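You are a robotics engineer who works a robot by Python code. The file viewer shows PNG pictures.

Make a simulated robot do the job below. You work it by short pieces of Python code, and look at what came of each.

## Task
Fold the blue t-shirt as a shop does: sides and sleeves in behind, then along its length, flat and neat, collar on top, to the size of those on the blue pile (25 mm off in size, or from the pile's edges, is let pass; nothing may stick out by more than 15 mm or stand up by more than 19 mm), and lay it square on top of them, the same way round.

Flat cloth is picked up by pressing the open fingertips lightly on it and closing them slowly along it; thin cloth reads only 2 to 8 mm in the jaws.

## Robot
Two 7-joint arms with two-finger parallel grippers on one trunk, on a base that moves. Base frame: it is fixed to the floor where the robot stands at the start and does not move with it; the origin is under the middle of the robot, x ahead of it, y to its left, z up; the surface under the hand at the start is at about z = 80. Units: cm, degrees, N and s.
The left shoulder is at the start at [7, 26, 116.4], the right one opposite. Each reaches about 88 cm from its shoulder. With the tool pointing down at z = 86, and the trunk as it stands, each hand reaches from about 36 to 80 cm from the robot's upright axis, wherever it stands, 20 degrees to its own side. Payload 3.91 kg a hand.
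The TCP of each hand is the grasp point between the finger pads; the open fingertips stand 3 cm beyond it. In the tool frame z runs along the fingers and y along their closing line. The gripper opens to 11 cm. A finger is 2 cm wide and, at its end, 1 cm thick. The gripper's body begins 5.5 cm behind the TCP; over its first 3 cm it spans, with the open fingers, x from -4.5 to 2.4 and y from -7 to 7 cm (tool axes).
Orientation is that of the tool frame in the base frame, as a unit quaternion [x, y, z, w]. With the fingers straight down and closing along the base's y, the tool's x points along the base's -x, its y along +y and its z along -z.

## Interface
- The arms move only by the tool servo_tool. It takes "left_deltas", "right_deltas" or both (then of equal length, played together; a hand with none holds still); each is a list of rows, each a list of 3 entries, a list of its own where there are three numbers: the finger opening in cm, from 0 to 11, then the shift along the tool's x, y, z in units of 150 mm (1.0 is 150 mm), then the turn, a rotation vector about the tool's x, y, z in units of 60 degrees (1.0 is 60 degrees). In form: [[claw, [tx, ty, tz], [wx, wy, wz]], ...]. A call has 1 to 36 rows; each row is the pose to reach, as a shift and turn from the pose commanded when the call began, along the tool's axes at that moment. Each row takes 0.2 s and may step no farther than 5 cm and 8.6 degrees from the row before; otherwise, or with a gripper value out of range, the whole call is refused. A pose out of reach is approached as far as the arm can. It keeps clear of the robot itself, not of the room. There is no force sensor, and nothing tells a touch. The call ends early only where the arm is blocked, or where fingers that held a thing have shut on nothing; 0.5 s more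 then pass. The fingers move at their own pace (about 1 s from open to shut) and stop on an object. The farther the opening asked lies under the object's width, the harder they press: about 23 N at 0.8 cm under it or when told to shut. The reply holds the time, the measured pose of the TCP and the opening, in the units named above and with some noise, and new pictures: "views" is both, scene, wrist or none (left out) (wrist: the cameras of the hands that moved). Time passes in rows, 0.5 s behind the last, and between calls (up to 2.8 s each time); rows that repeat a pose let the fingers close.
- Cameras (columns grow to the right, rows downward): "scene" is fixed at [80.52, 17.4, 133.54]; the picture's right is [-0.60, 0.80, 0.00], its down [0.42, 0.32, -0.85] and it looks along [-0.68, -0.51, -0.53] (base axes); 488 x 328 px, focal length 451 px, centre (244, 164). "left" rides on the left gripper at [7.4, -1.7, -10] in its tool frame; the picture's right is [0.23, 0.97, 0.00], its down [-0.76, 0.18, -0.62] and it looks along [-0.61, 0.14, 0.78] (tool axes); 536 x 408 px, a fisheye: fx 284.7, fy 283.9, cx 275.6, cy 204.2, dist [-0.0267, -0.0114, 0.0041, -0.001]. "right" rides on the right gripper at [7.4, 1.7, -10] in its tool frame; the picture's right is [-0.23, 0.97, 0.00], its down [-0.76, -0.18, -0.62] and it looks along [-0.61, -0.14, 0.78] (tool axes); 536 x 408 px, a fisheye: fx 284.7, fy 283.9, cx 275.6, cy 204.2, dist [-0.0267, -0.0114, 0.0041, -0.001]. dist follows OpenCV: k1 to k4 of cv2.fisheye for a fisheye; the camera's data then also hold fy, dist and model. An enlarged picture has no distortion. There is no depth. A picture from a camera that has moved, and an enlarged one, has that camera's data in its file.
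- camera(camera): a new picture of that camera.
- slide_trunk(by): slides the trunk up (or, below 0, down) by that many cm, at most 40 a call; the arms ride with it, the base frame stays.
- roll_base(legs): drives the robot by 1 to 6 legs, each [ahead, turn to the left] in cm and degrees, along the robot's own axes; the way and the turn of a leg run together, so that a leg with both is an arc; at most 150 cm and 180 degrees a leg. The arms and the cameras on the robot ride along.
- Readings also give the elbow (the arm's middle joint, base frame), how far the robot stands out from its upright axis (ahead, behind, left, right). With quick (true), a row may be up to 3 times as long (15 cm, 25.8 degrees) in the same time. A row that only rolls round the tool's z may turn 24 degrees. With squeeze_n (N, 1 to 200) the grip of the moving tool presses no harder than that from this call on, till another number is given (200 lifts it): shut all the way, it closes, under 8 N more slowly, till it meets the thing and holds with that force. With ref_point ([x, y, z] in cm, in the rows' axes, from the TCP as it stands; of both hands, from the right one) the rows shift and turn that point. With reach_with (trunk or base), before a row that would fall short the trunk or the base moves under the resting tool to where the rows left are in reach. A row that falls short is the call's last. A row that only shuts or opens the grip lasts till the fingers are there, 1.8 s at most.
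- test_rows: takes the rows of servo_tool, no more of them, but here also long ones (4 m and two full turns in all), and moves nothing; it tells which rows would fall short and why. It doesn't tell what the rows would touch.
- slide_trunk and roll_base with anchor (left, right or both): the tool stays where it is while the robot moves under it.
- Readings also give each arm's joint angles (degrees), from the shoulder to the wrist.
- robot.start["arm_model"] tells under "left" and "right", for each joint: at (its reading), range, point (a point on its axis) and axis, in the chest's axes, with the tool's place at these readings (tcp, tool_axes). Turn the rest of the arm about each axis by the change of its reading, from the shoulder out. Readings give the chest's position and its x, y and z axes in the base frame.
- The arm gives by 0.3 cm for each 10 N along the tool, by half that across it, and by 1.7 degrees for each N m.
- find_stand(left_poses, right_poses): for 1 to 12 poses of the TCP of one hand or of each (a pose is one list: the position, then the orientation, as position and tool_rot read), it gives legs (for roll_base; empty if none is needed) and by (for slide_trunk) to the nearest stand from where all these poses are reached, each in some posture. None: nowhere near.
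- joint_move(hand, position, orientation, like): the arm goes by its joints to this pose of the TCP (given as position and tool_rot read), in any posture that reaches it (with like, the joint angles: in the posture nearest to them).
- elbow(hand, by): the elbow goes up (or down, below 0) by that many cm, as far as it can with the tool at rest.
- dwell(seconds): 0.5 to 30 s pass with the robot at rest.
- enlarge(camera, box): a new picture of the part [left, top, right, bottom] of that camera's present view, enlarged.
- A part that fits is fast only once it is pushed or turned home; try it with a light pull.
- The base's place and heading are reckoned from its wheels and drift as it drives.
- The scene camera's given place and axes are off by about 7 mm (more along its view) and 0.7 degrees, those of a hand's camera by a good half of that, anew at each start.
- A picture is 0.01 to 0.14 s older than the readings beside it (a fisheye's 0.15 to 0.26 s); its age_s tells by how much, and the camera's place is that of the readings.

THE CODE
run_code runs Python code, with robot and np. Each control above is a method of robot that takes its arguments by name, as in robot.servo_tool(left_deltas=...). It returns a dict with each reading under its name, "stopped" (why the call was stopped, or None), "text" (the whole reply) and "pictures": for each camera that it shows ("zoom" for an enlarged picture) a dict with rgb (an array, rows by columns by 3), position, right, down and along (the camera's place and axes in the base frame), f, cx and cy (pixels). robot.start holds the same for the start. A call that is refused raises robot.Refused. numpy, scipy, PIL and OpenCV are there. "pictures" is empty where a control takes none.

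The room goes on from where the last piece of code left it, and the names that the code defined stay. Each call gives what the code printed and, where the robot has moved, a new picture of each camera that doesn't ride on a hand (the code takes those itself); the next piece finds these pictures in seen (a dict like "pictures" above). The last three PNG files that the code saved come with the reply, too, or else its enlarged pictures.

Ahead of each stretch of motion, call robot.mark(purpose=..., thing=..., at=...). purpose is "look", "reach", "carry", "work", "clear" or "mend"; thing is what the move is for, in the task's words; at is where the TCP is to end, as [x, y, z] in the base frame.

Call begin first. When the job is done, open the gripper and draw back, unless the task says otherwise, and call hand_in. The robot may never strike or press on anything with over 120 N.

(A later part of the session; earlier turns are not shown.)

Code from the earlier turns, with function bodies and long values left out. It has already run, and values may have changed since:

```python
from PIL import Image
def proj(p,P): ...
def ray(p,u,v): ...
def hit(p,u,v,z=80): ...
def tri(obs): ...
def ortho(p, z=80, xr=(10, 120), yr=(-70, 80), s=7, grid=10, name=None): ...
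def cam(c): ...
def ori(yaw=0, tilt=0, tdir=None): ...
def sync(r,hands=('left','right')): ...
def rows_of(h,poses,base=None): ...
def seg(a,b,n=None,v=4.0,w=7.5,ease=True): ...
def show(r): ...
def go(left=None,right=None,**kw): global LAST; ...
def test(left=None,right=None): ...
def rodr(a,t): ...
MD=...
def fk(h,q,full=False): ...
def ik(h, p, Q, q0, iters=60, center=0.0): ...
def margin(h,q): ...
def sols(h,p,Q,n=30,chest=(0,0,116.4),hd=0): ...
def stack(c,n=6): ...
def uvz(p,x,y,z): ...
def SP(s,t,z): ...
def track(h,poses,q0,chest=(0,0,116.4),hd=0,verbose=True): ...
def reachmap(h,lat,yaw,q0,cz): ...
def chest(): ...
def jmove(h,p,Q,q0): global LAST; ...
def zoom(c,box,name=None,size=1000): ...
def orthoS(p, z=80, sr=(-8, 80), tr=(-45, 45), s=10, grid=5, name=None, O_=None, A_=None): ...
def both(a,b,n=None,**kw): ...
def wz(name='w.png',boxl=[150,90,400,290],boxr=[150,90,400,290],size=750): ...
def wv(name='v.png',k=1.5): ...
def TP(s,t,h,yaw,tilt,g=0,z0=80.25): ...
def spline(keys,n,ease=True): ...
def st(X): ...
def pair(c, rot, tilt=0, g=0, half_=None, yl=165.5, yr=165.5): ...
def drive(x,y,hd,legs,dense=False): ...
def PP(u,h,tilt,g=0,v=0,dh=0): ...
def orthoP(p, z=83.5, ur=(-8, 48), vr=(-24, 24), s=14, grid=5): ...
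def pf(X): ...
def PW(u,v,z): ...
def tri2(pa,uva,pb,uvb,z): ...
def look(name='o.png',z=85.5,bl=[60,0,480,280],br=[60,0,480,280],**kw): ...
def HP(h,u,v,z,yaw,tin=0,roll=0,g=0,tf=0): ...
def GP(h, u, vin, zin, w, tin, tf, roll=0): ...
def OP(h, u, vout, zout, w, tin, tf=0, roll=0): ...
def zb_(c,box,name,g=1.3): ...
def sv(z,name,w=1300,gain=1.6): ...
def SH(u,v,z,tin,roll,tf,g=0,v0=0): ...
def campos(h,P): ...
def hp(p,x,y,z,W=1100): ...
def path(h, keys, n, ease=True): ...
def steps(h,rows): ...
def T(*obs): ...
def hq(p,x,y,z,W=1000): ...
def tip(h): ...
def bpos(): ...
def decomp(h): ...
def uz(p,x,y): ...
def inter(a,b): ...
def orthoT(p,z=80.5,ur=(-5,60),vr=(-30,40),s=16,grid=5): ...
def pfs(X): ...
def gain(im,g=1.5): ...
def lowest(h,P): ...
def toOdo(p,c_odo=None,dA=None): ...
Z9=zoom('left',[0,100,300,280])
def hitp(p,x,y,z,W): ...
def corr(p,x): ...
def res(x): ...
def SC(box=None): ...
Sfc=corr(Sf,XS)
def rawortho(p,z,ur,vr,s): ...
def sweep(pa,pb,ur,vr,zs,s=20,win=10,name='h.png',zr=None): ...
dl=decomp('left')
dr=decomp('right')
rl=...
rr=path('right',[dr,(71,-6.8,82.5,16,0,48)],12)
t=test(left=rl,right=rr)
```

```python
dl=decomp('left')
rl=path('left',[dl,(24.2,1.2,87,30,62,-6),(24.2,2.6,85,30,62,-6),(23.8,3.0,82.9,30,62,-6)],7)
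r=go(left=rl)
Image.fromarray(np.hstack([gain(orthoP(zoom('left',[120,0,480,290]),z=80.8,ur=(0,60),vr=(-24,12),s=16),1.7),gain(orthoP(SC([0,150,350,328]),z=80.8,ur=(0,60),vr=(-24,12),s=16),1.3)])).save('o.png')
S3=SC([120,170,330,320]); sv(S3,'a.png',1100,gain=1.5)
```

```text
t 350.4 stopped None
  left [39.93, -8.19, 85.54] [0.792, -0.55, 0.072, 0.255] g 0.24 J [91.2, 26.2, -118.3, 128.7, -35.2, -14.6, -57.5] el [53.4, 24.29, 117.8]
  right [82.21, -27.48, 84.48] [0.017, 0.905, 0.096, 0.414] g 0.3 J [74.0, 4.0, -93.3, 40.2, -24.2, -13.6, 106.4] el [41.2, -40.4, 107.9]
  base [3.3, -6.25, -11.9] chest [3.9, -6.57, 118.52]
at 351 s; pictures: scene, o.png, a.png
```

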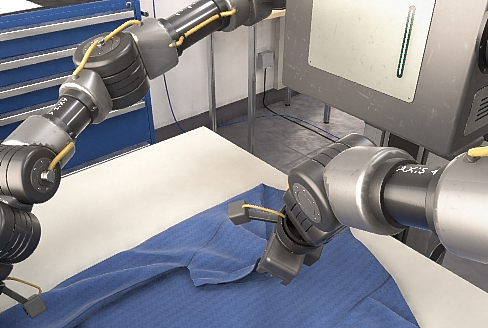

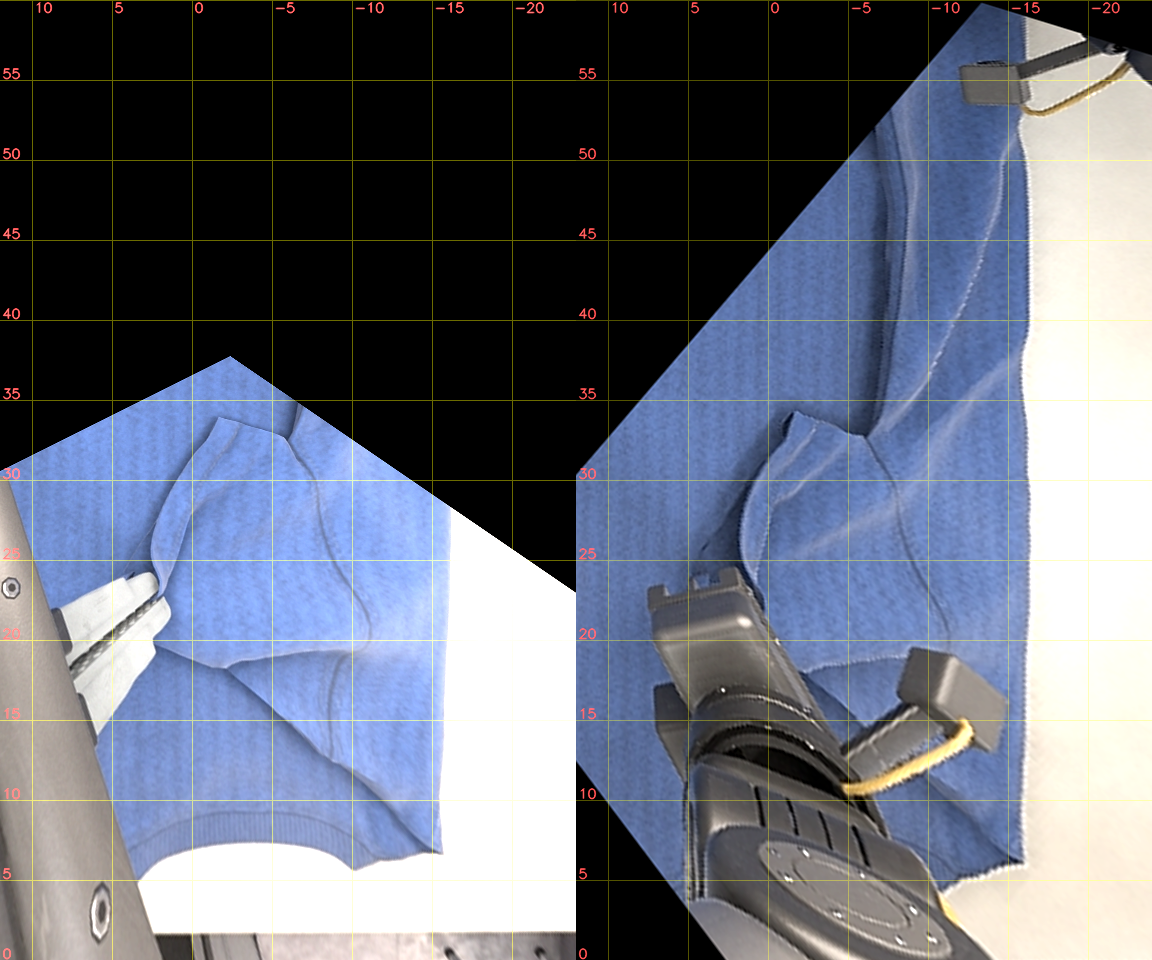

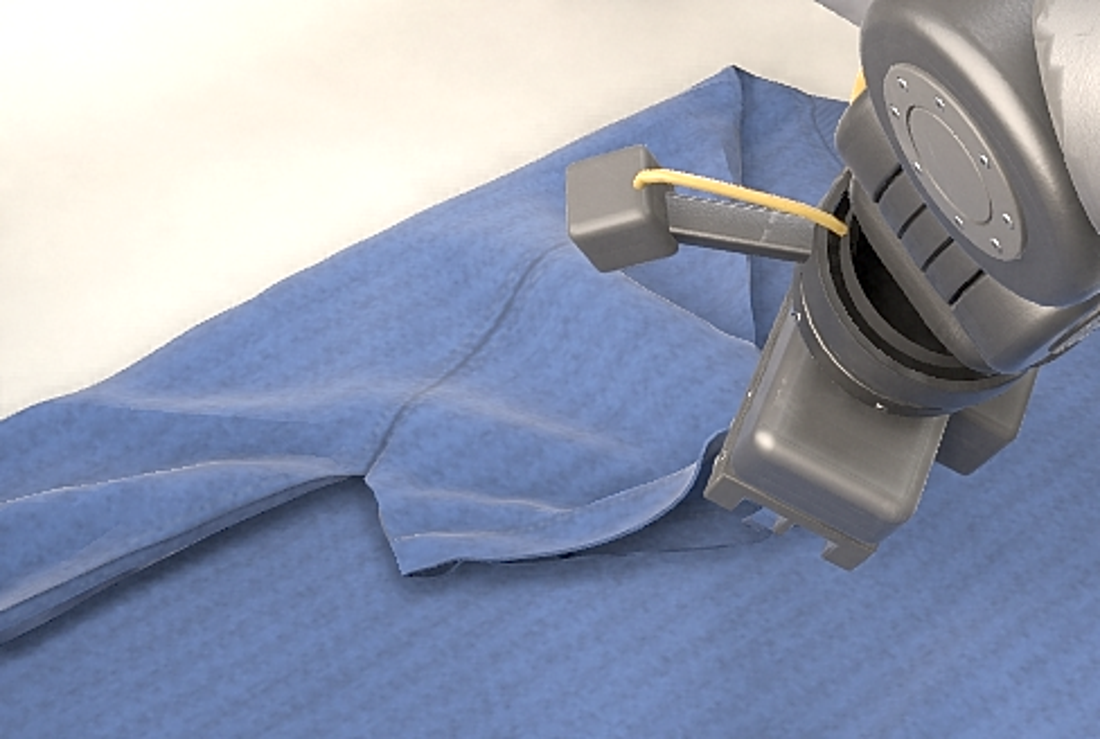

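```python
c,hd=chest()
qr=[95,10,-110,115,-55,0,150]
for k in [(16,18.5,81,5,0,-10),(16,18.5,81,18,0,-12),(16,18.5,81,12,-90,-12),(16,18.5,81,12,-180,-12),(16,18.5,81,12,-135,-12),(19,0,90,25,-180,-12),(21,-11,83,25,-180,-10)]:
    P=HP('right',*k[:3],0,k[3],k[4],0,k[5]); q=np.array(qr,float); q[6]+=k[4]*0.9
    print(k,campos('right',P)[0]); track('right',[P[:2]],q,c,hd)
print(MD['right']['rng'][[1,6]])
```

```text
(16, 18.5, 81, 5, 0, -10) [11.  19.1 95.2]
    [35.  7. 84.] [ 73. -23. -96.  71. -73.   5. 165.] m 0 err 8.5 el [ 39.  -8. -10.]
(16, 18.5, 81, 18, 0, -12) [11.4 16.1 95.1]
    [35.  6. 84.] [ 60. -12. -84.  86. -71. -12. 165.] m 7 err 6.9 el [ 39. -15. -18.]
(16, 18.5, 81, 12, -90, -12) [16.7  8.6 92.3]
    [35.  6. 84.] [  82.  -23. -102.   91.  -66.   -0.  111.] m 0 err 0.0 el [40. -8. -5.]
(16, 18.5, 81, 12, -180, -12) [25.8 14.1 91.6]
    [35.  6. 84.] [  82.  -23. -102.   91.  -66.   -1.   21.] m 0 err 0.0 el [40. -8. -5.]
(16, 18.5, 81, 12, -135, -12) [22.3  9.5 91.3]
    [35.  6. 84.] [  82.  -23. -102.   91.  -66.   -0.   66.] m 0 err 0.0 el [40. -8. -5.]
(19, 0, 90, 25, -180, -12) [28.5 -7.  99.3]
    [ 35. -13.  93.] [ 92.  15. -98. 131. -56.  -2.  23.] m 13 err 0.0 el [ 44. -33.   1.]
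(21, -11, 83, 25, -180, -10) [ 30.2 -18.   92.6]
    [ 35. -24.  86.] [ 80.  35. -99. 131. -58.  -6.   0.] m 13 err 0.0 el [ 39. -45.  -6.]
[[ -23.  147.]
 [-172.  172.]]
at 351 s; pictures: none, as the robot has not moved
```

```python
dl=decomp('left'); dr=decomp('right')
rl=path('left',[dl+(0,),(23.8,3.2,82.1,28,62,-6,0)],1,ease=False)+path('left',[(23.8,3.2,82.1,28,62,-6,0),(23.8,3.5,82.2,28,62,-6,3)],3,ease=False)
rr=path('right',[dr+(0,),(71,-6.8,82.0,10,0,48,0)],1,ease=False)+path('right',[(71,-6.8,82.0,10,0,48,0),(71,-6.8,82.0,5,0,48,4)],3,ease=False)
rl+=path('left',[(23.8,3.5,82.2,28,62,-6,3),(24,5.5,87,27,58,-4,3.5),(33,15,96,22,40,8,4),(52,21,96,15,15,26,4),(68,21,87,8,0,44,4)],30)
rr+=path('right',[(71,-6.8,82.0,5,0,48,4),(68.5,-7.5,87,7,-5,44,4),(55,-11,96,14,-45,28,4),(36,-5,97,22,-105,8,4),(24,10,93,22,-155,-6,3.5),(17,17.5,87,20,-180,-10,3.5)],30)
print(steps('left',rl),steps('right',rr))
t=test(left=rl,right=rr)
if 'every row is in reach' in t['text']:
    robot.mark(purpose='reach',thing='blue t-shirt (left hem corner and left cuff)',at=list(map(float,rl[-1][0])))
    r=go(left=rl[:24],right=rr[:24])
    M1=(cam('left'),cam('right')); Zm=zoom('right',[100,0,536,290]); sv(Zm,'a.png',1000,gain=1.8)
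    r=go(left=rl[24:],right=rr[24:])
    wv()
    Z14=zoom('right',[120,0,440,290]); sv(Z14,'b.png',1000,gain=2.0)
```

```text
(np.float64(2.35), np.float64(3.19)) (np.float64(2.79), np.float64(6.87))
every row is in reach
t 355.8 stopped None
  left [68.99, 4.58, 98.68] [0.938, -0.236, 0.227, 0.115] g 4.04 J [112.5, 39.6, -120.1, 104.5, -46.6, -4.0, -42.0] el [49.0, 33.2, 128.8]
  right [46.53, -16.3, 99.2] [0.815, -0.547, -0.053, -0.185] g 4.03 J [99.8, 17.4, -91.2, 118.0, -66.0, 2.1, 68.9] el [39.5, -49.0, 124.6]
  base [3.3, -6.25, -11.9] chest [3.91, -6.53, 118.4]
t 358.3 stopped None
  left [84.03, 1.7, 89.24] [0.92, -0.103, 0.367, 0.094] g 4.04 J [93.3, 26.8, -120.7, 72.5, -27.8, -16.8, -45.3] el [53.3, 24.8, 118.8]
  right [35.41, 4.76, 89.7] [0.976, -0.096, -0.072, -0.18] g 3.43 J [91.0, -16.0, -99.6, 104.4, -57.9, -2.3, 29.0] el [42.9, -27.6, 118.5]
  base [3.3, -6.25, -11.9] chest [3.9, -6.56, 118.37]
at 358 s; pictures: scene, a.png, v.png, b.png
```

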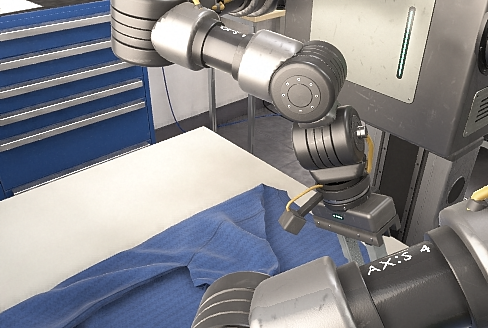

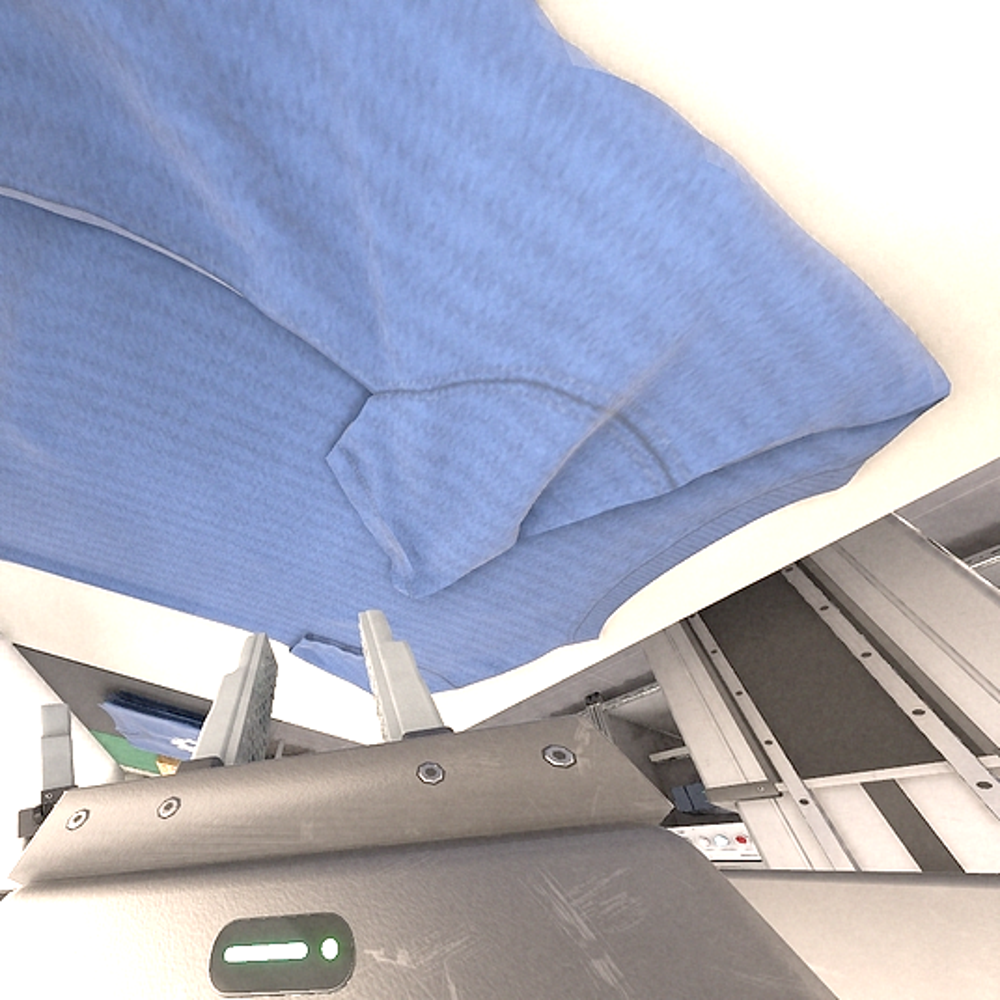

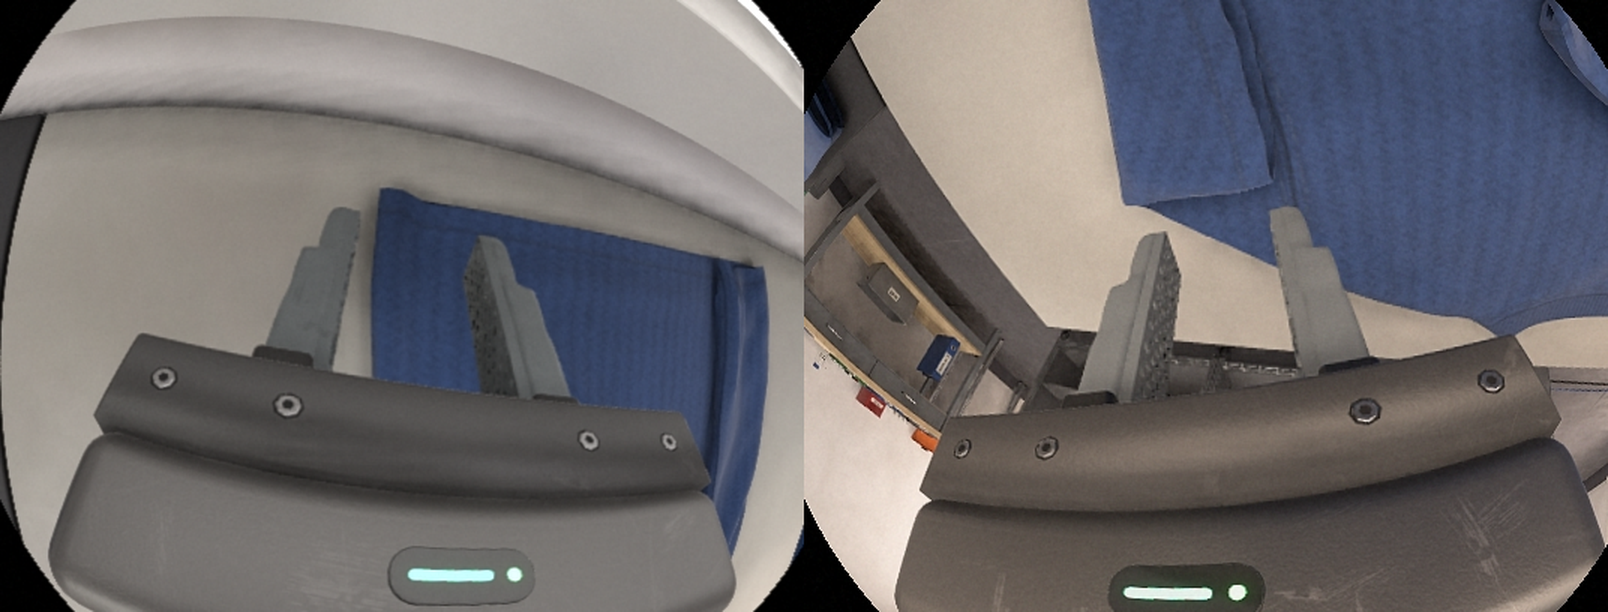

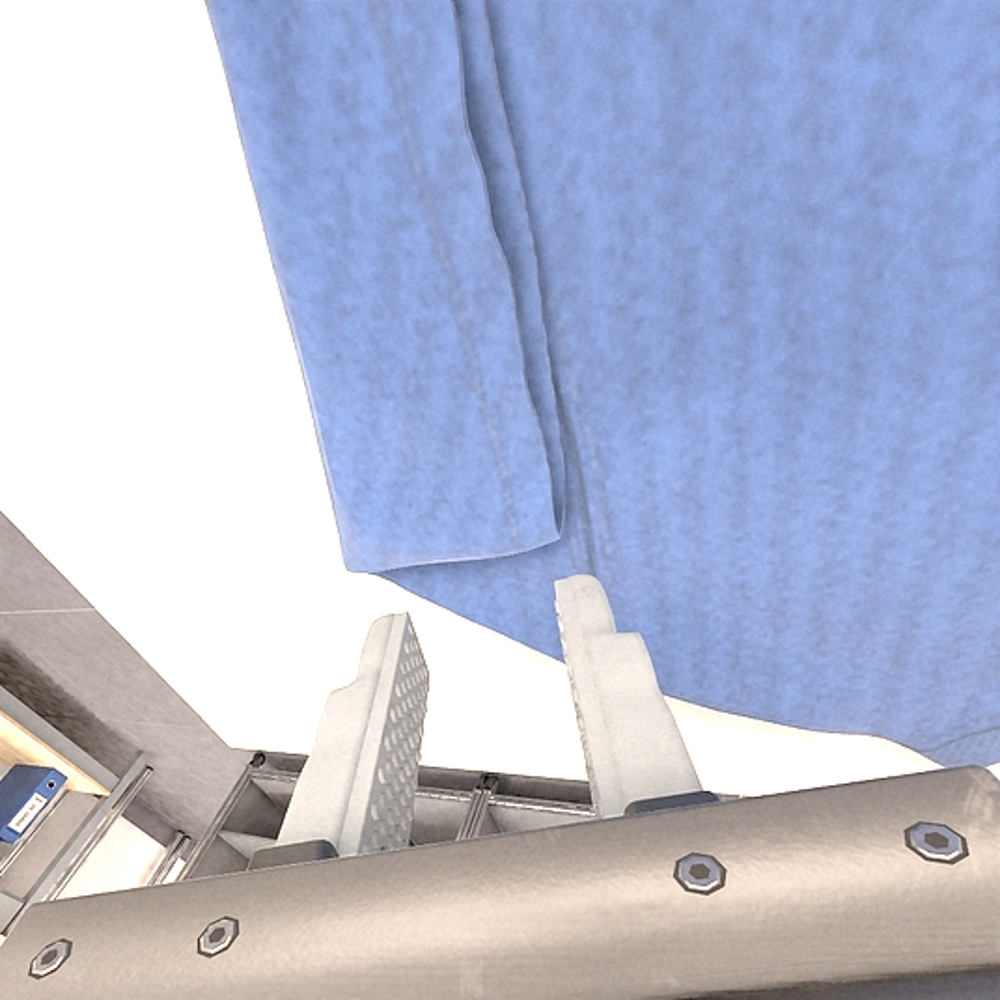

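```python
print('cuff corner',T((Z14,560,540,1000),(Z9,228,597,1200)),T((Z14,560,540,1000),(Sfc,925,690,1200)))
print('fold corner',hq(Z14,345,570,80.5),'seam',hq(Z14,597,580,80.35))
Zl=zoom('left',[180,80,536,330])
Image.fromarray(np.hstack([gain(orthoP(Zl,z=80.4,ur=(50,78),vr=(-20,28),s=20),1.7),gain(orthoP(Z14,z=80.8,ur=(2,30),vr=(4,30),s=20),1.7)])).save('o.png')
H,Q=sweep(Z9,Z14,(8,28),(10,28),np.arange(79.0,83.6,0.1),s=30,win=12,zr=(80,83))
```

```text
cuff corner (array([15.7, 16.8, 81.7]), array([[ 0.5,  0.5],
       [-1. , -0.5]])) (array([14.7, 17.3, 80.4]), array([[-0.2,  0.9],
       [-0.4,  0.4]]))
fold corner [14.3 26.4 80.5] seam [13.  16.3 80.4]
at 358 s; pictures: o.png, h.png
```

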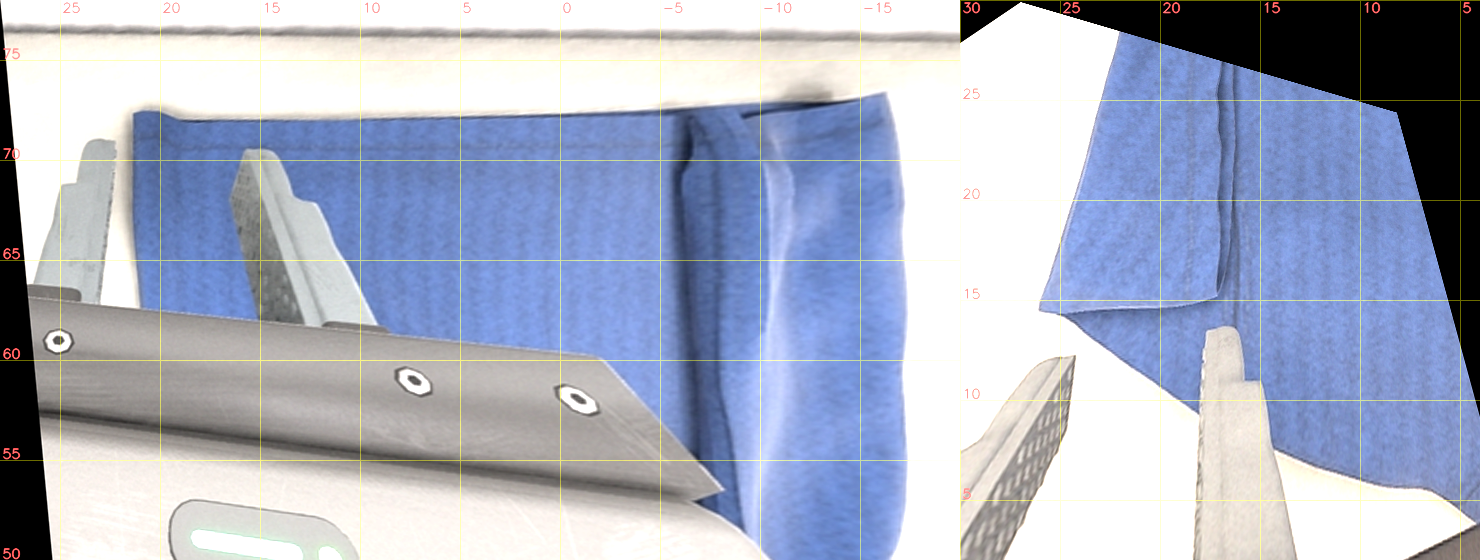

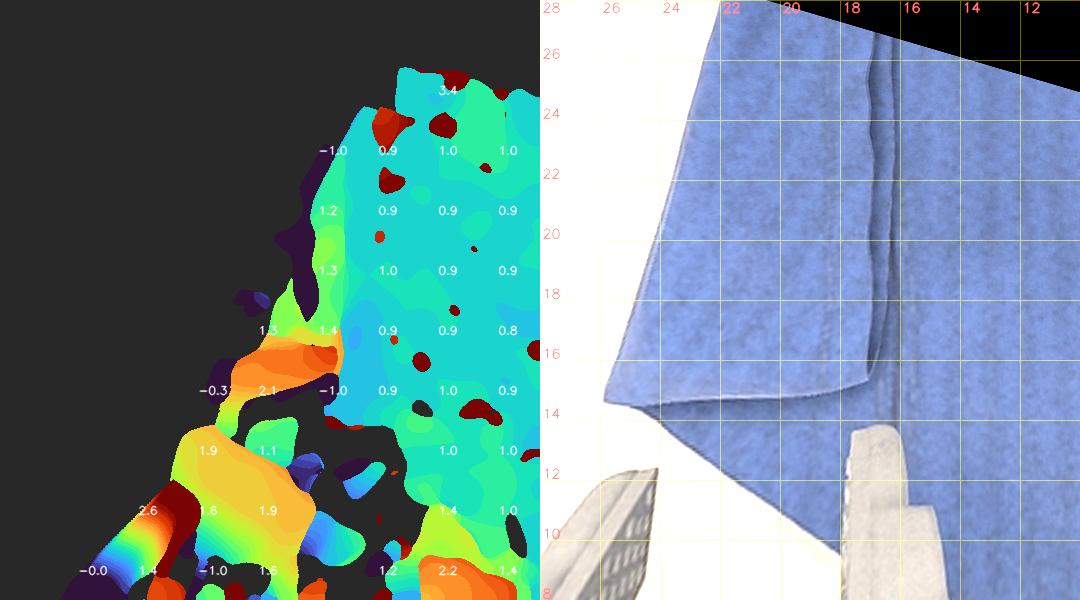

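```python
dl=decomp('left'); dr=decomp('right'); print(dl,dr)
dr=(17,17.5,87,20,-180,-10)
rl=path('left',[dl+(4,),(70.2,20.3,83,1,0,46,4),(70.7,20.2,80.8,0,0,46,4)],6)
rr=path('right',[dr+(3.5,),(16.5,17.25,83.5,17,-180,-9,3.8),(16.4,17.25,81.42,16,-180,-8,3.8)],6)
rl+=path('left',[(70.7,20.2,80.8,0,0,46,4),(70.7,20.2,80.8,0,0,46,0.3)],5,ease=False)
rr+=path('right',[(16.4,17.25,81.42,16,-180,-8,3.8),(16.4,18.9,80.95,16,-180,-8,0.3)],5,ease=False)
rl+=[(rl[-1][0],rl[-1][1],0)]; rr+=[(rr[-1][0],rr[-1][1],0)]
print([float(lowest('right',p)[1]) for p in rr[5:]],[float(lowest('left',p)[1]) for p in rl[5:]])
t=test(left=rl,right=rr)
if 'every row is in reach' in t['text']:
    r=go(left=rl,right=rr)
    if min(r['left_grip_width'],r['right_grip_width'])>0.1:
        robot.mark(purpose='work',thing='blue t-shirt (fold the left side and sleeve in)',at=list(map(float,PW(21,-9,84))))
        r=go(left=path('left',[(70.7,20.2,80.8,0,0,46),(70.7,19.3,83.5,0,0,46)],3),right=path('right',[(16.4,18.9,80.95,16,-180,-8),(16.7,16.5,84.5,20,-180,-8)],3))
    wz(boxl=[170,60,400,290],boxr=[150,60,400,290])
```

```text
(np.float64(68.0), np.float64(21.0), np.float64(87.0), np.float64(8.0), np.float64(-0.0), np.float64(44.0)) (np.float64(17.0), np.float64(17.5), np.float64(87.0), np.float64(20.0), np.float64(-180.0), np.float64(-10.0))
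[80.49, 80.49, 80.49, 80.49, 80.5, 80.5, 80.54] [80.08, 80.08, 80.08, 80.08, 80.08, 80.08, 80.08]
every row is in reach
t 361.6 stopped None
  left [86.31, 0.11, 83.08] [0.917, -0.076, 0.39, 0.03] g 0.25 J [85.6, 16.5, -123.6, 57.0, -27.1, -20.5, -43.5] el [53.7, 18.1, 114.0]
  right [34.97, 6.37, 83.83] [0.983, -0.091, -0.057, -0.146] g 0.19 J [85.9, -22.1, -106.3, 96.4, -57.7, -5.3, 25.5] el [42.0, -23.7, 115.2]
  base [3.3, -6.25, -11.9] chest [3.84, -6.55, 118.5]
t 362.7 stopped None
  left [86.27, -0.77, 85.75] [0.918, -0.076, 0.389, 0.03] g 0.25 J [88.3, 16.5, -122.1, 59.4, -30.6, -20.9, -42.4] el [53.9, 18.1, 115.8]
  right [34.86, 3.77, 87.2] [0.979, -0.09, -0.051, -0.178] g 0.19 J [88.4, -15.7, -102.5, 106.3, -57.6, -7.8, 28.2] el [42.9, -27.8, 116.9]
  base [3.3, -6.25, -11.9] chest [3.89, -6.54, 118.5]
at 363 s; pictures: scene, w.png
```

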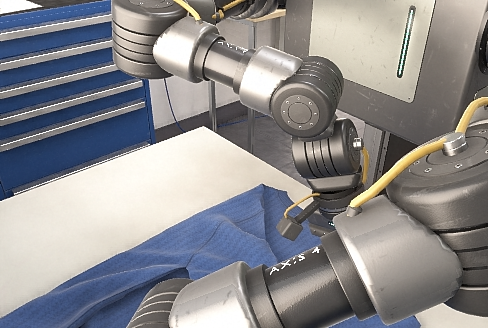

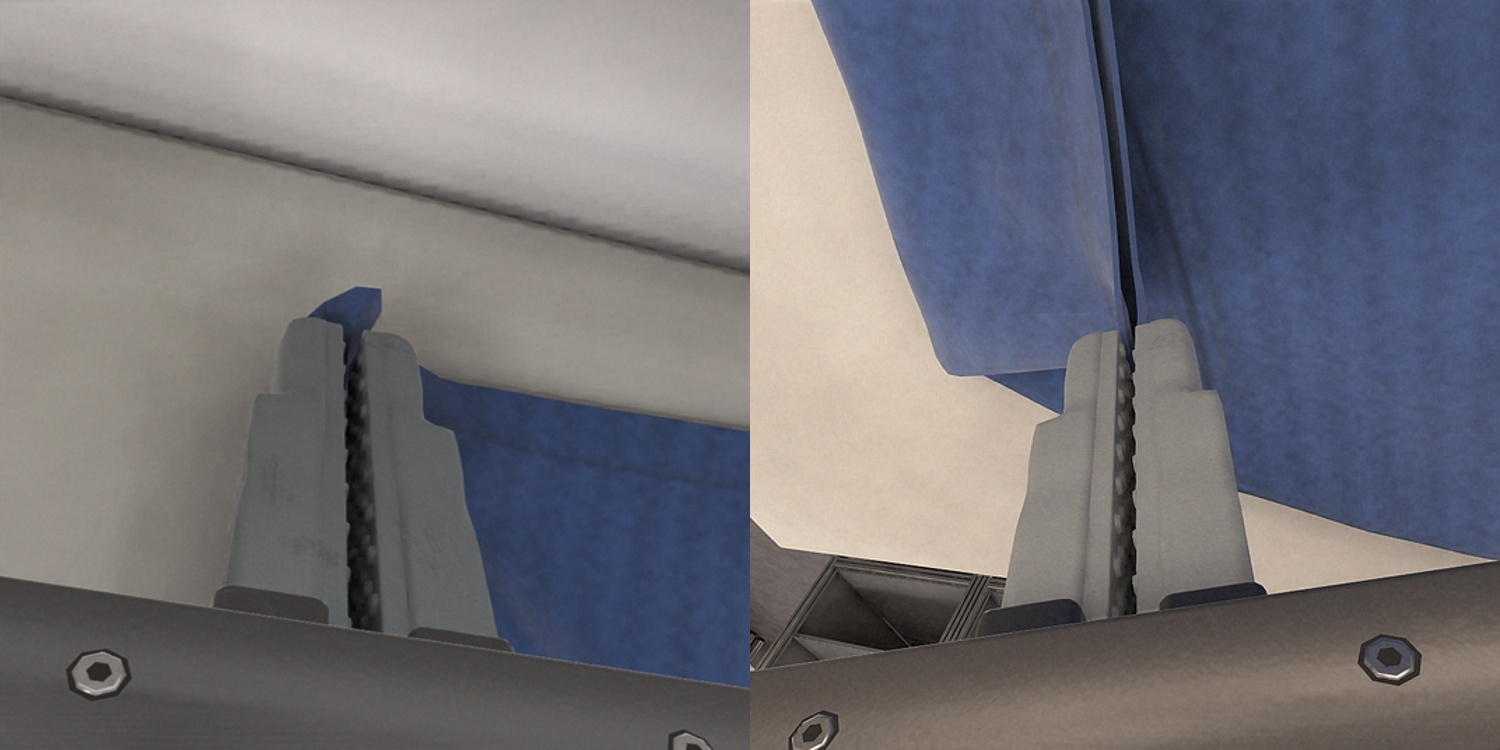

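```python
n=22
def keyed(h,keys,ts,n):
    from scipy.interpolate import PchipInterpolator
    t=np.arange(1,n+1)/n; t=0.7*t+0.3*(3*t*t-2*t**3)
    P=PchipInterpolator(ts,np.array(keys,float))(np.clip(t,0,1))
    return [HP(h,p[0],p[1],p[2],180 if h=='left' else 0,p[3],p[4],p[6] if len(p)>6 else 0,p[5]) for p in P]
ts=[0,0.2,0.38,0.58,0.8,1]
rl=keyed('left',[(70.7,19.3,83.5,0,0,46),(70.7,17.3,85.6,0,0,46),(70.7,13.2,88.2,-2,0,46),(70.7,8.5,88.2,-4,0,47),(70.8,4.8,85.8,-6,0,48),(70.9,3.2,82.6,-8,0,48)],ts,n)
rr=keyed('right',[(16.7,16.5,84.5,20,-180,-8),(19,17,92.5,24,-180,-8),(20.8,13.5,99,28,-180,-8),(21,4.5,98.8,30,-180,-8),(21,-3.8,93.5,32,-180,-8),(21,-7.6,85,34,-180,-8)],ts,n)
print(steps('left',rl),steps('right',rr))
t=test(left=rl,right=rr)
if 'every row is in reach' in t['text']:
    r=go(left=rl,right=rr)
    wv()
    Zr=zoom('right',[0,0,400,290]); S3=SC([60,150,430,328]); sv(S3,'a.png',1200,gain=1.4)
    Image.fromarray(np.hstack([gain(orthoP(Zr,z=80.8,ur=(0,60),vr=(-20,20),s=16),1.7),gain(orthoP(S3,z=80.8,ur=(0,60),vr=(-20,20),s=16),1.3)])).save('o.png')
```

```text
(np.float64(1.52), np.float64(0.73)) (np.float64(2.63), np.float64(1.21))
every row is in reach
t 368.2 stopped None
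  left [83.71, -17.11, 84.76] [0.91, -0.046, 0.41, -0.032] g 0.25 J [77.8, -17.0, -118.6, 14.8, -41.6, -18.7, -45.4] el [46.8, -2.9, 109.6]
  right [35.06, -21.37, 87.41] [0.95, -0.099, -0.041, -0.293] g 0.19 J [77.6, 36.6, -96.0, 133.0, -52.4, -9.5, -1.4] el [32.1, -59.5, 111.3]
  base [3.3, -6.25, -11.9] chest [3.9, -6.53, 118.49]
at 368 s; pictures: scene, v.png, a.png, o.png
```

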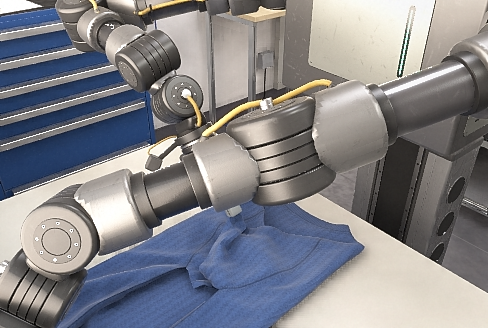

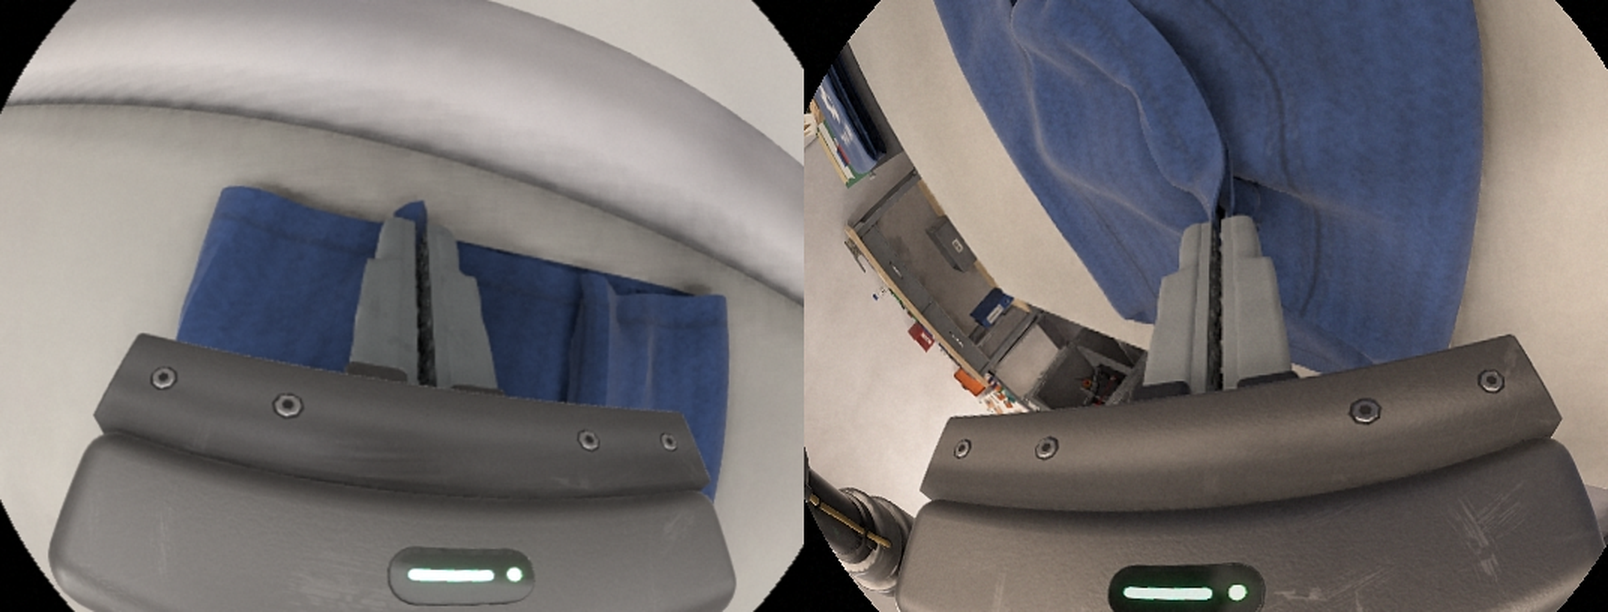

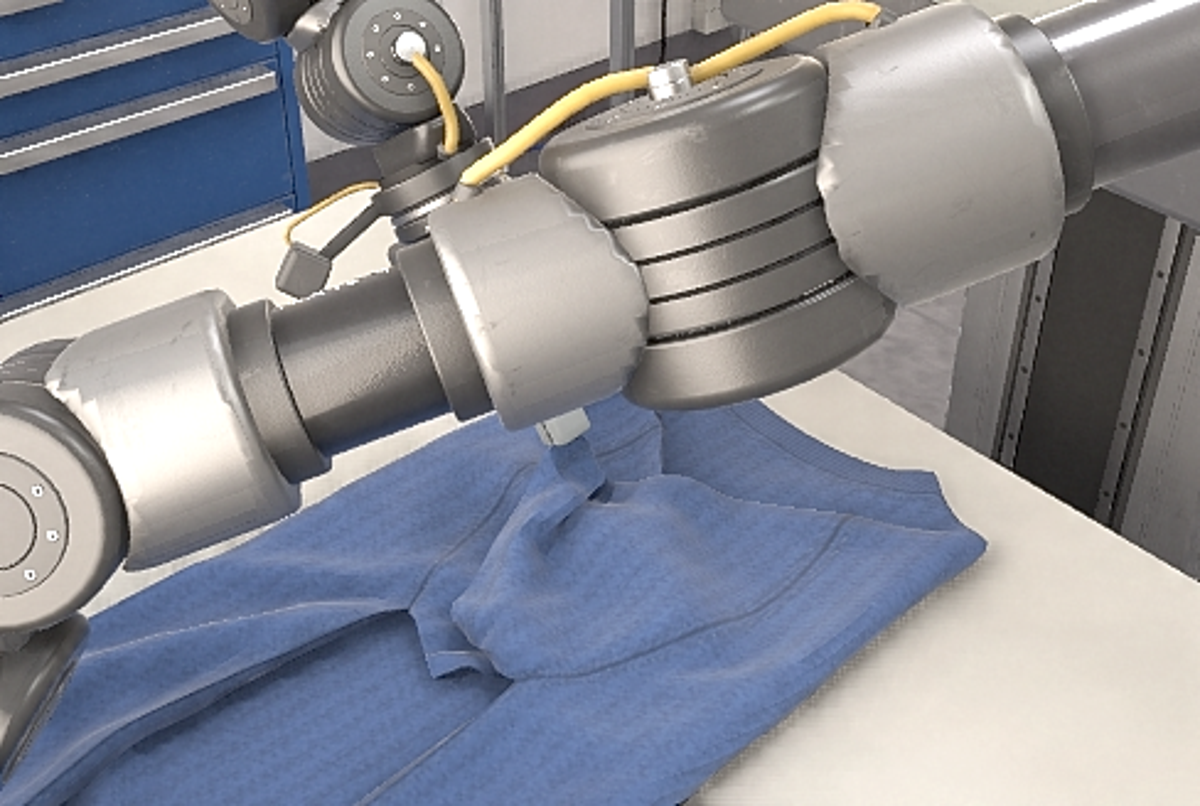

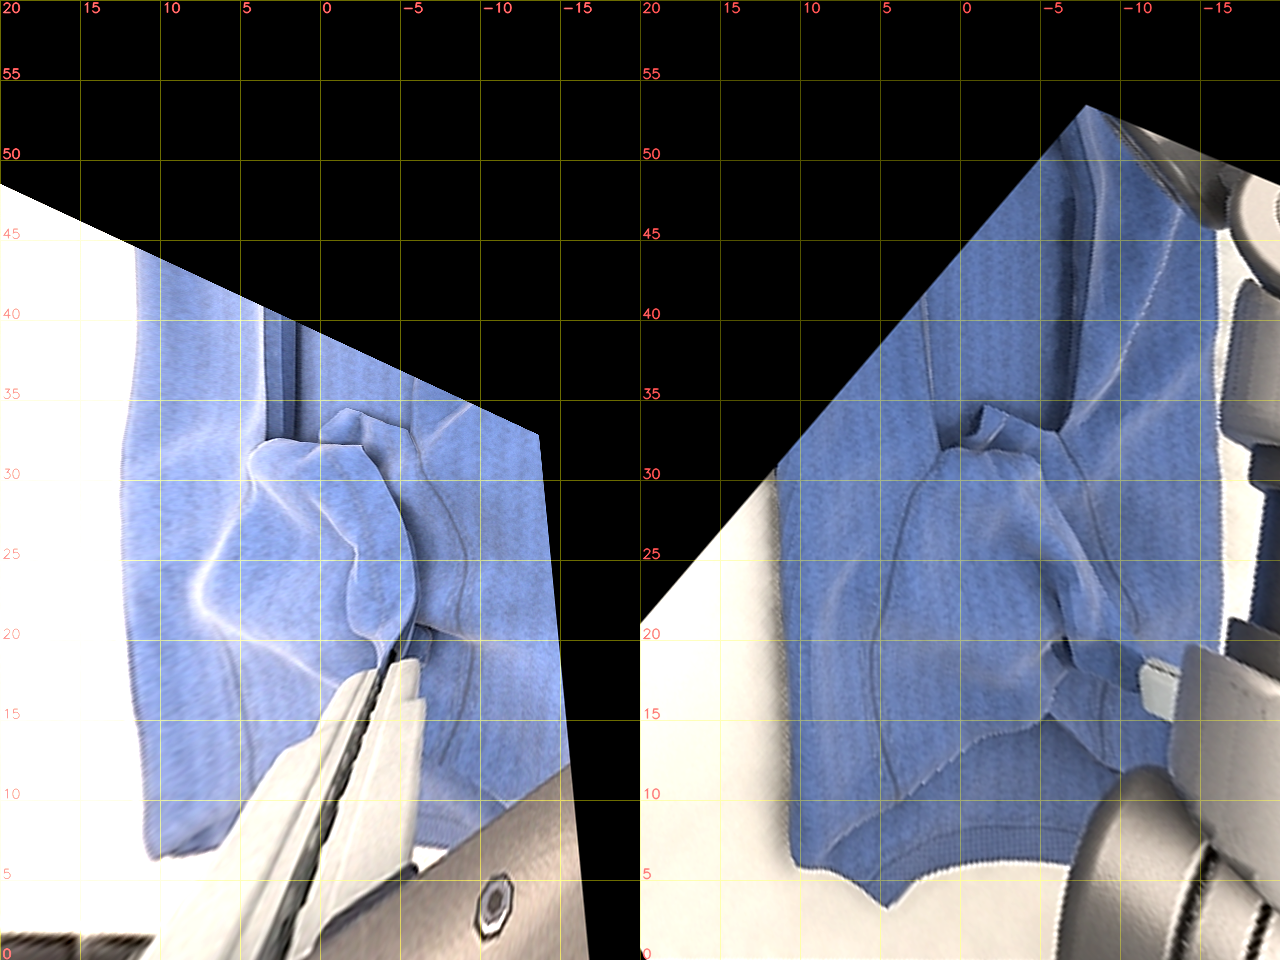

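```python
rr=path('right',[(21,-7.6,85,34,-180,-8),(20.2,-9.8,84.2,34,-180,-8),(19.8,-10.8,82.9,34,-180,-8)],5)
print(lowest('right',rr[-1]))
t=test(right=rr)
if 'every row is in reach' in t['text']:
    r=go(right=rr)
    Zr=zoom('right',[0,0,400,290]); S3=SC([60,150,430,328]); sv(S3,'a.png',1200,gain=1.4)
    Zl=zoom('left',[80,80,536,380])
    Image.fromarray(np.hstack([gain(orthoP(Z,z=80.8,ur=(0,76),vr=(-20,16),s=13),g) for Z,g in ((Zr,1.7),(S3,1.3),(Zl,1.8))])).save('o.png')
```

```text
(np.float64(85.7), np.float64(82.21))
every row is in reach
t 369.6 stopped None
  left [83.72, -17.14, 84.77] [0.91, -0.045, 0.411, -0.032] g 0.25 J [77.8, -17.0, -118.5, 14.8, -41.6, -18.7, -45.4] el [46.8, -2.8, 109.6]
  right [33.37, -24.33, 85.36] [0.949, -0.099, -0.043, -0.295] g 0.19 J [73.9, 42.7, -96.9, 133.8, -51.0, -9.8, -8.2] el [28.7, -62.2, 109.8]
  base [3.3, -6.25, -11.9] chest [3.89, -6.58, 118.49]
at 370 s; pictures: scene, a.png, o.png
```

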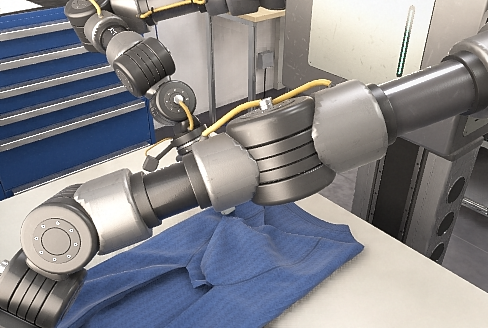

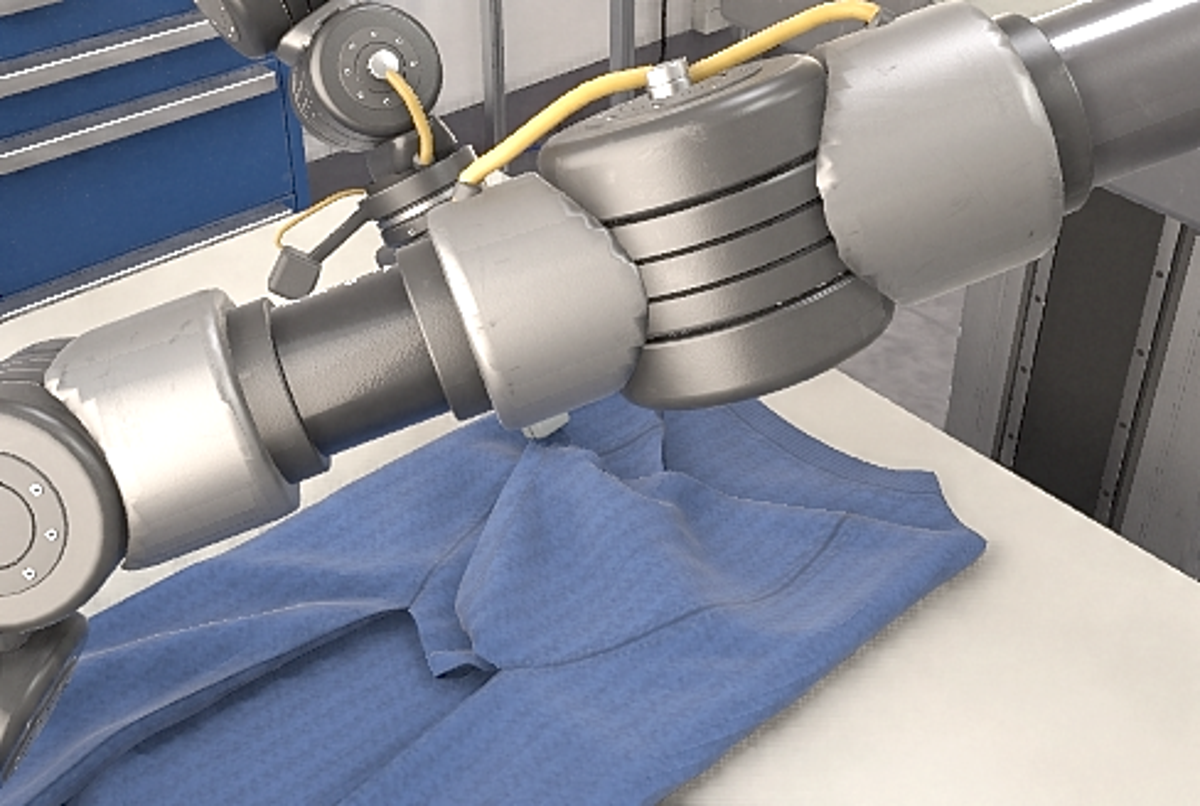

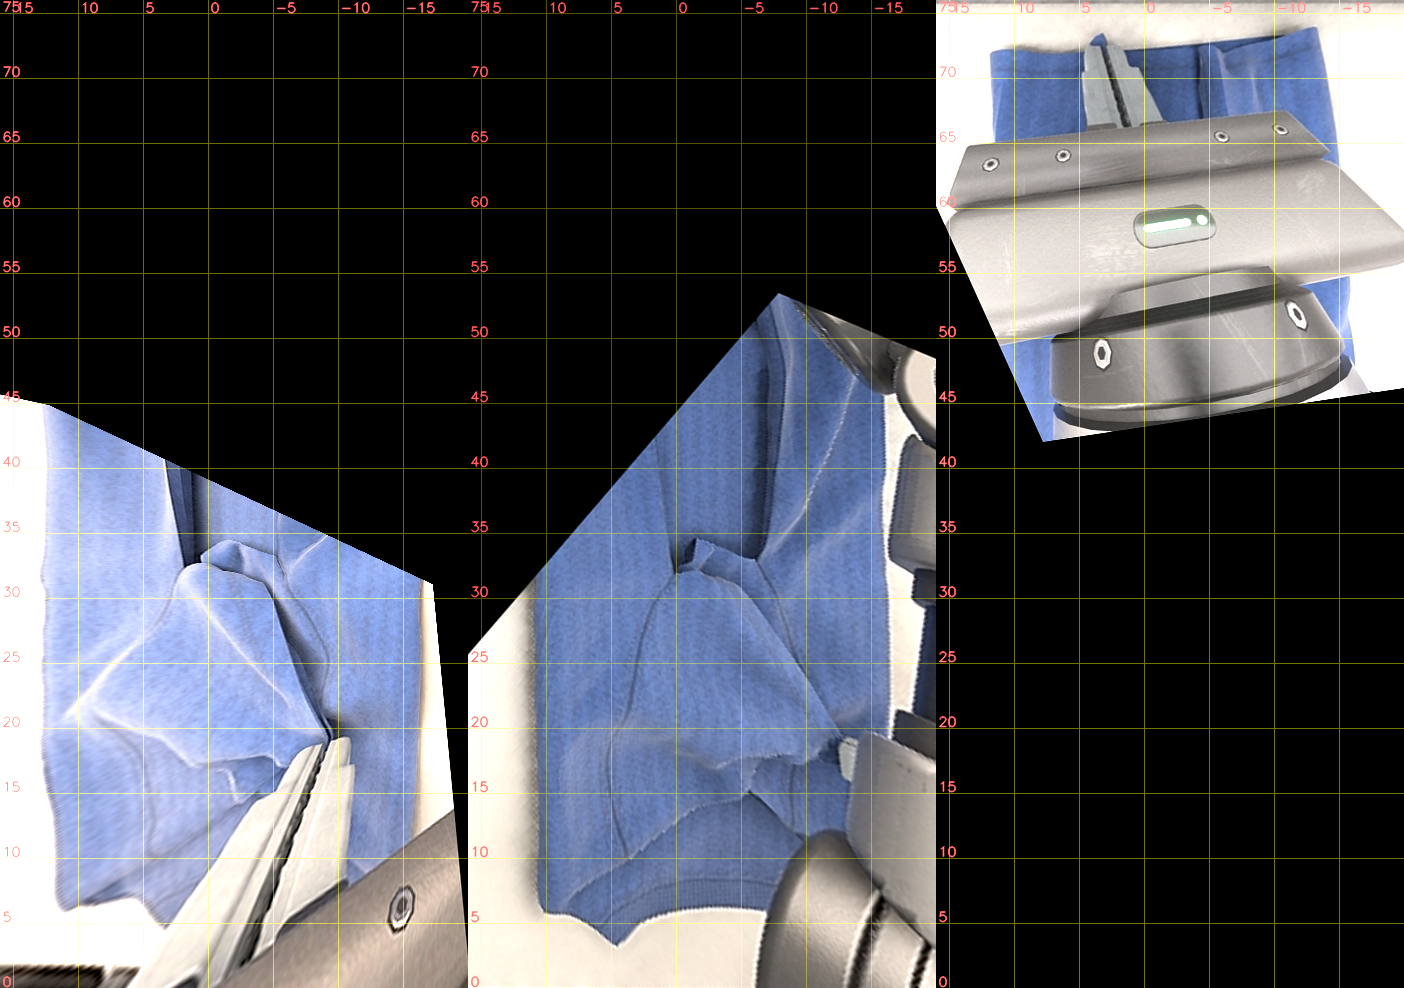

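```python
Zl_a=Zl; Zr_a=Zr
rl=path('left',[(70.9,3.2,82.6,-8,0,48,0),(70.9,2.4,82.0,-8,0,48,0)],2,ease=False)+path('left',[(70.9,2.4,82.0,-8,0,48,0),(70.9,1.4,81.9,-6,0,48,3.5)],3,ease=False)
rl+=path('left',[(70.9,1.4,81.9,-6,0,48,3.5),(69.5,1,86,0,0,48,3.5),(66,-3,92,10,0,42,3.5)],8)
rr=path('right',[(19.8,-10.8,82.9,34,-180,-8,0),(19.8,-11.1,82.5,34,-180,-8,0)],2,ease=False)+path('right',[(19.8,-11.1,82.5,34,-180,-8,0),(19.8,-12.2,82.9,32,-180,-8,3.2)],3,ease=False)
rr+=path('right',[(19.8,-12.2,82.9,32,-180,-8,3.2),(20,-14,87,30,-178,-7,3.5),(23,-14,96,20,-165,-2,4)],8)
print(steps('left',rl),steps('right',rr))
t=test(left=rl,right=rr)
if 'every row is in reach' in t['text']:
    robot.mark(purpose='clear',thing='blue t-shirt',at=list(map(float,rl[-1][0])))
    r=go(left=rl,right=rr)
    Zr=zoom('right',[40,0,420,290]); sv(Zr,'a.png',1000,gain=1.8)
    Zl=zoom('left',[140,60,440,300]); sv(Zl,'b.png',1000,gain=2)
    S3=SC([0,150,430,328]); sv(S3,'c.png',1300,gain=1.4)
```

```text
(np.float64(1.7), np.float64(2.55)) (np.float64(1.99), np.float64(3.47))
every row is in reach
t 372.9 stopped None
  left [78.22, -21.61, 94.31] [0.925, -0.106, 0.349, 0.108] g 3.48 J [86.4, 1.5, -91.2, 55.9, -51.8, -29.1, -47.0] el [52.6, 7.7, 116.0]
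  right [35.84, -27.34, 98.77] [0.962, -0.21, -0.024, -0.175] g 3.98 J [101.9, 37.4, -92.1, 141.6, -65.5, 6.9, 30.3] el [31.9, -59.9, 124.9]
  base [3.3, -6.25, -11.9] chest [3.91, -6.59, 118.44]
at 373 s; pictures: scene, a.png, b.png, c.png
```

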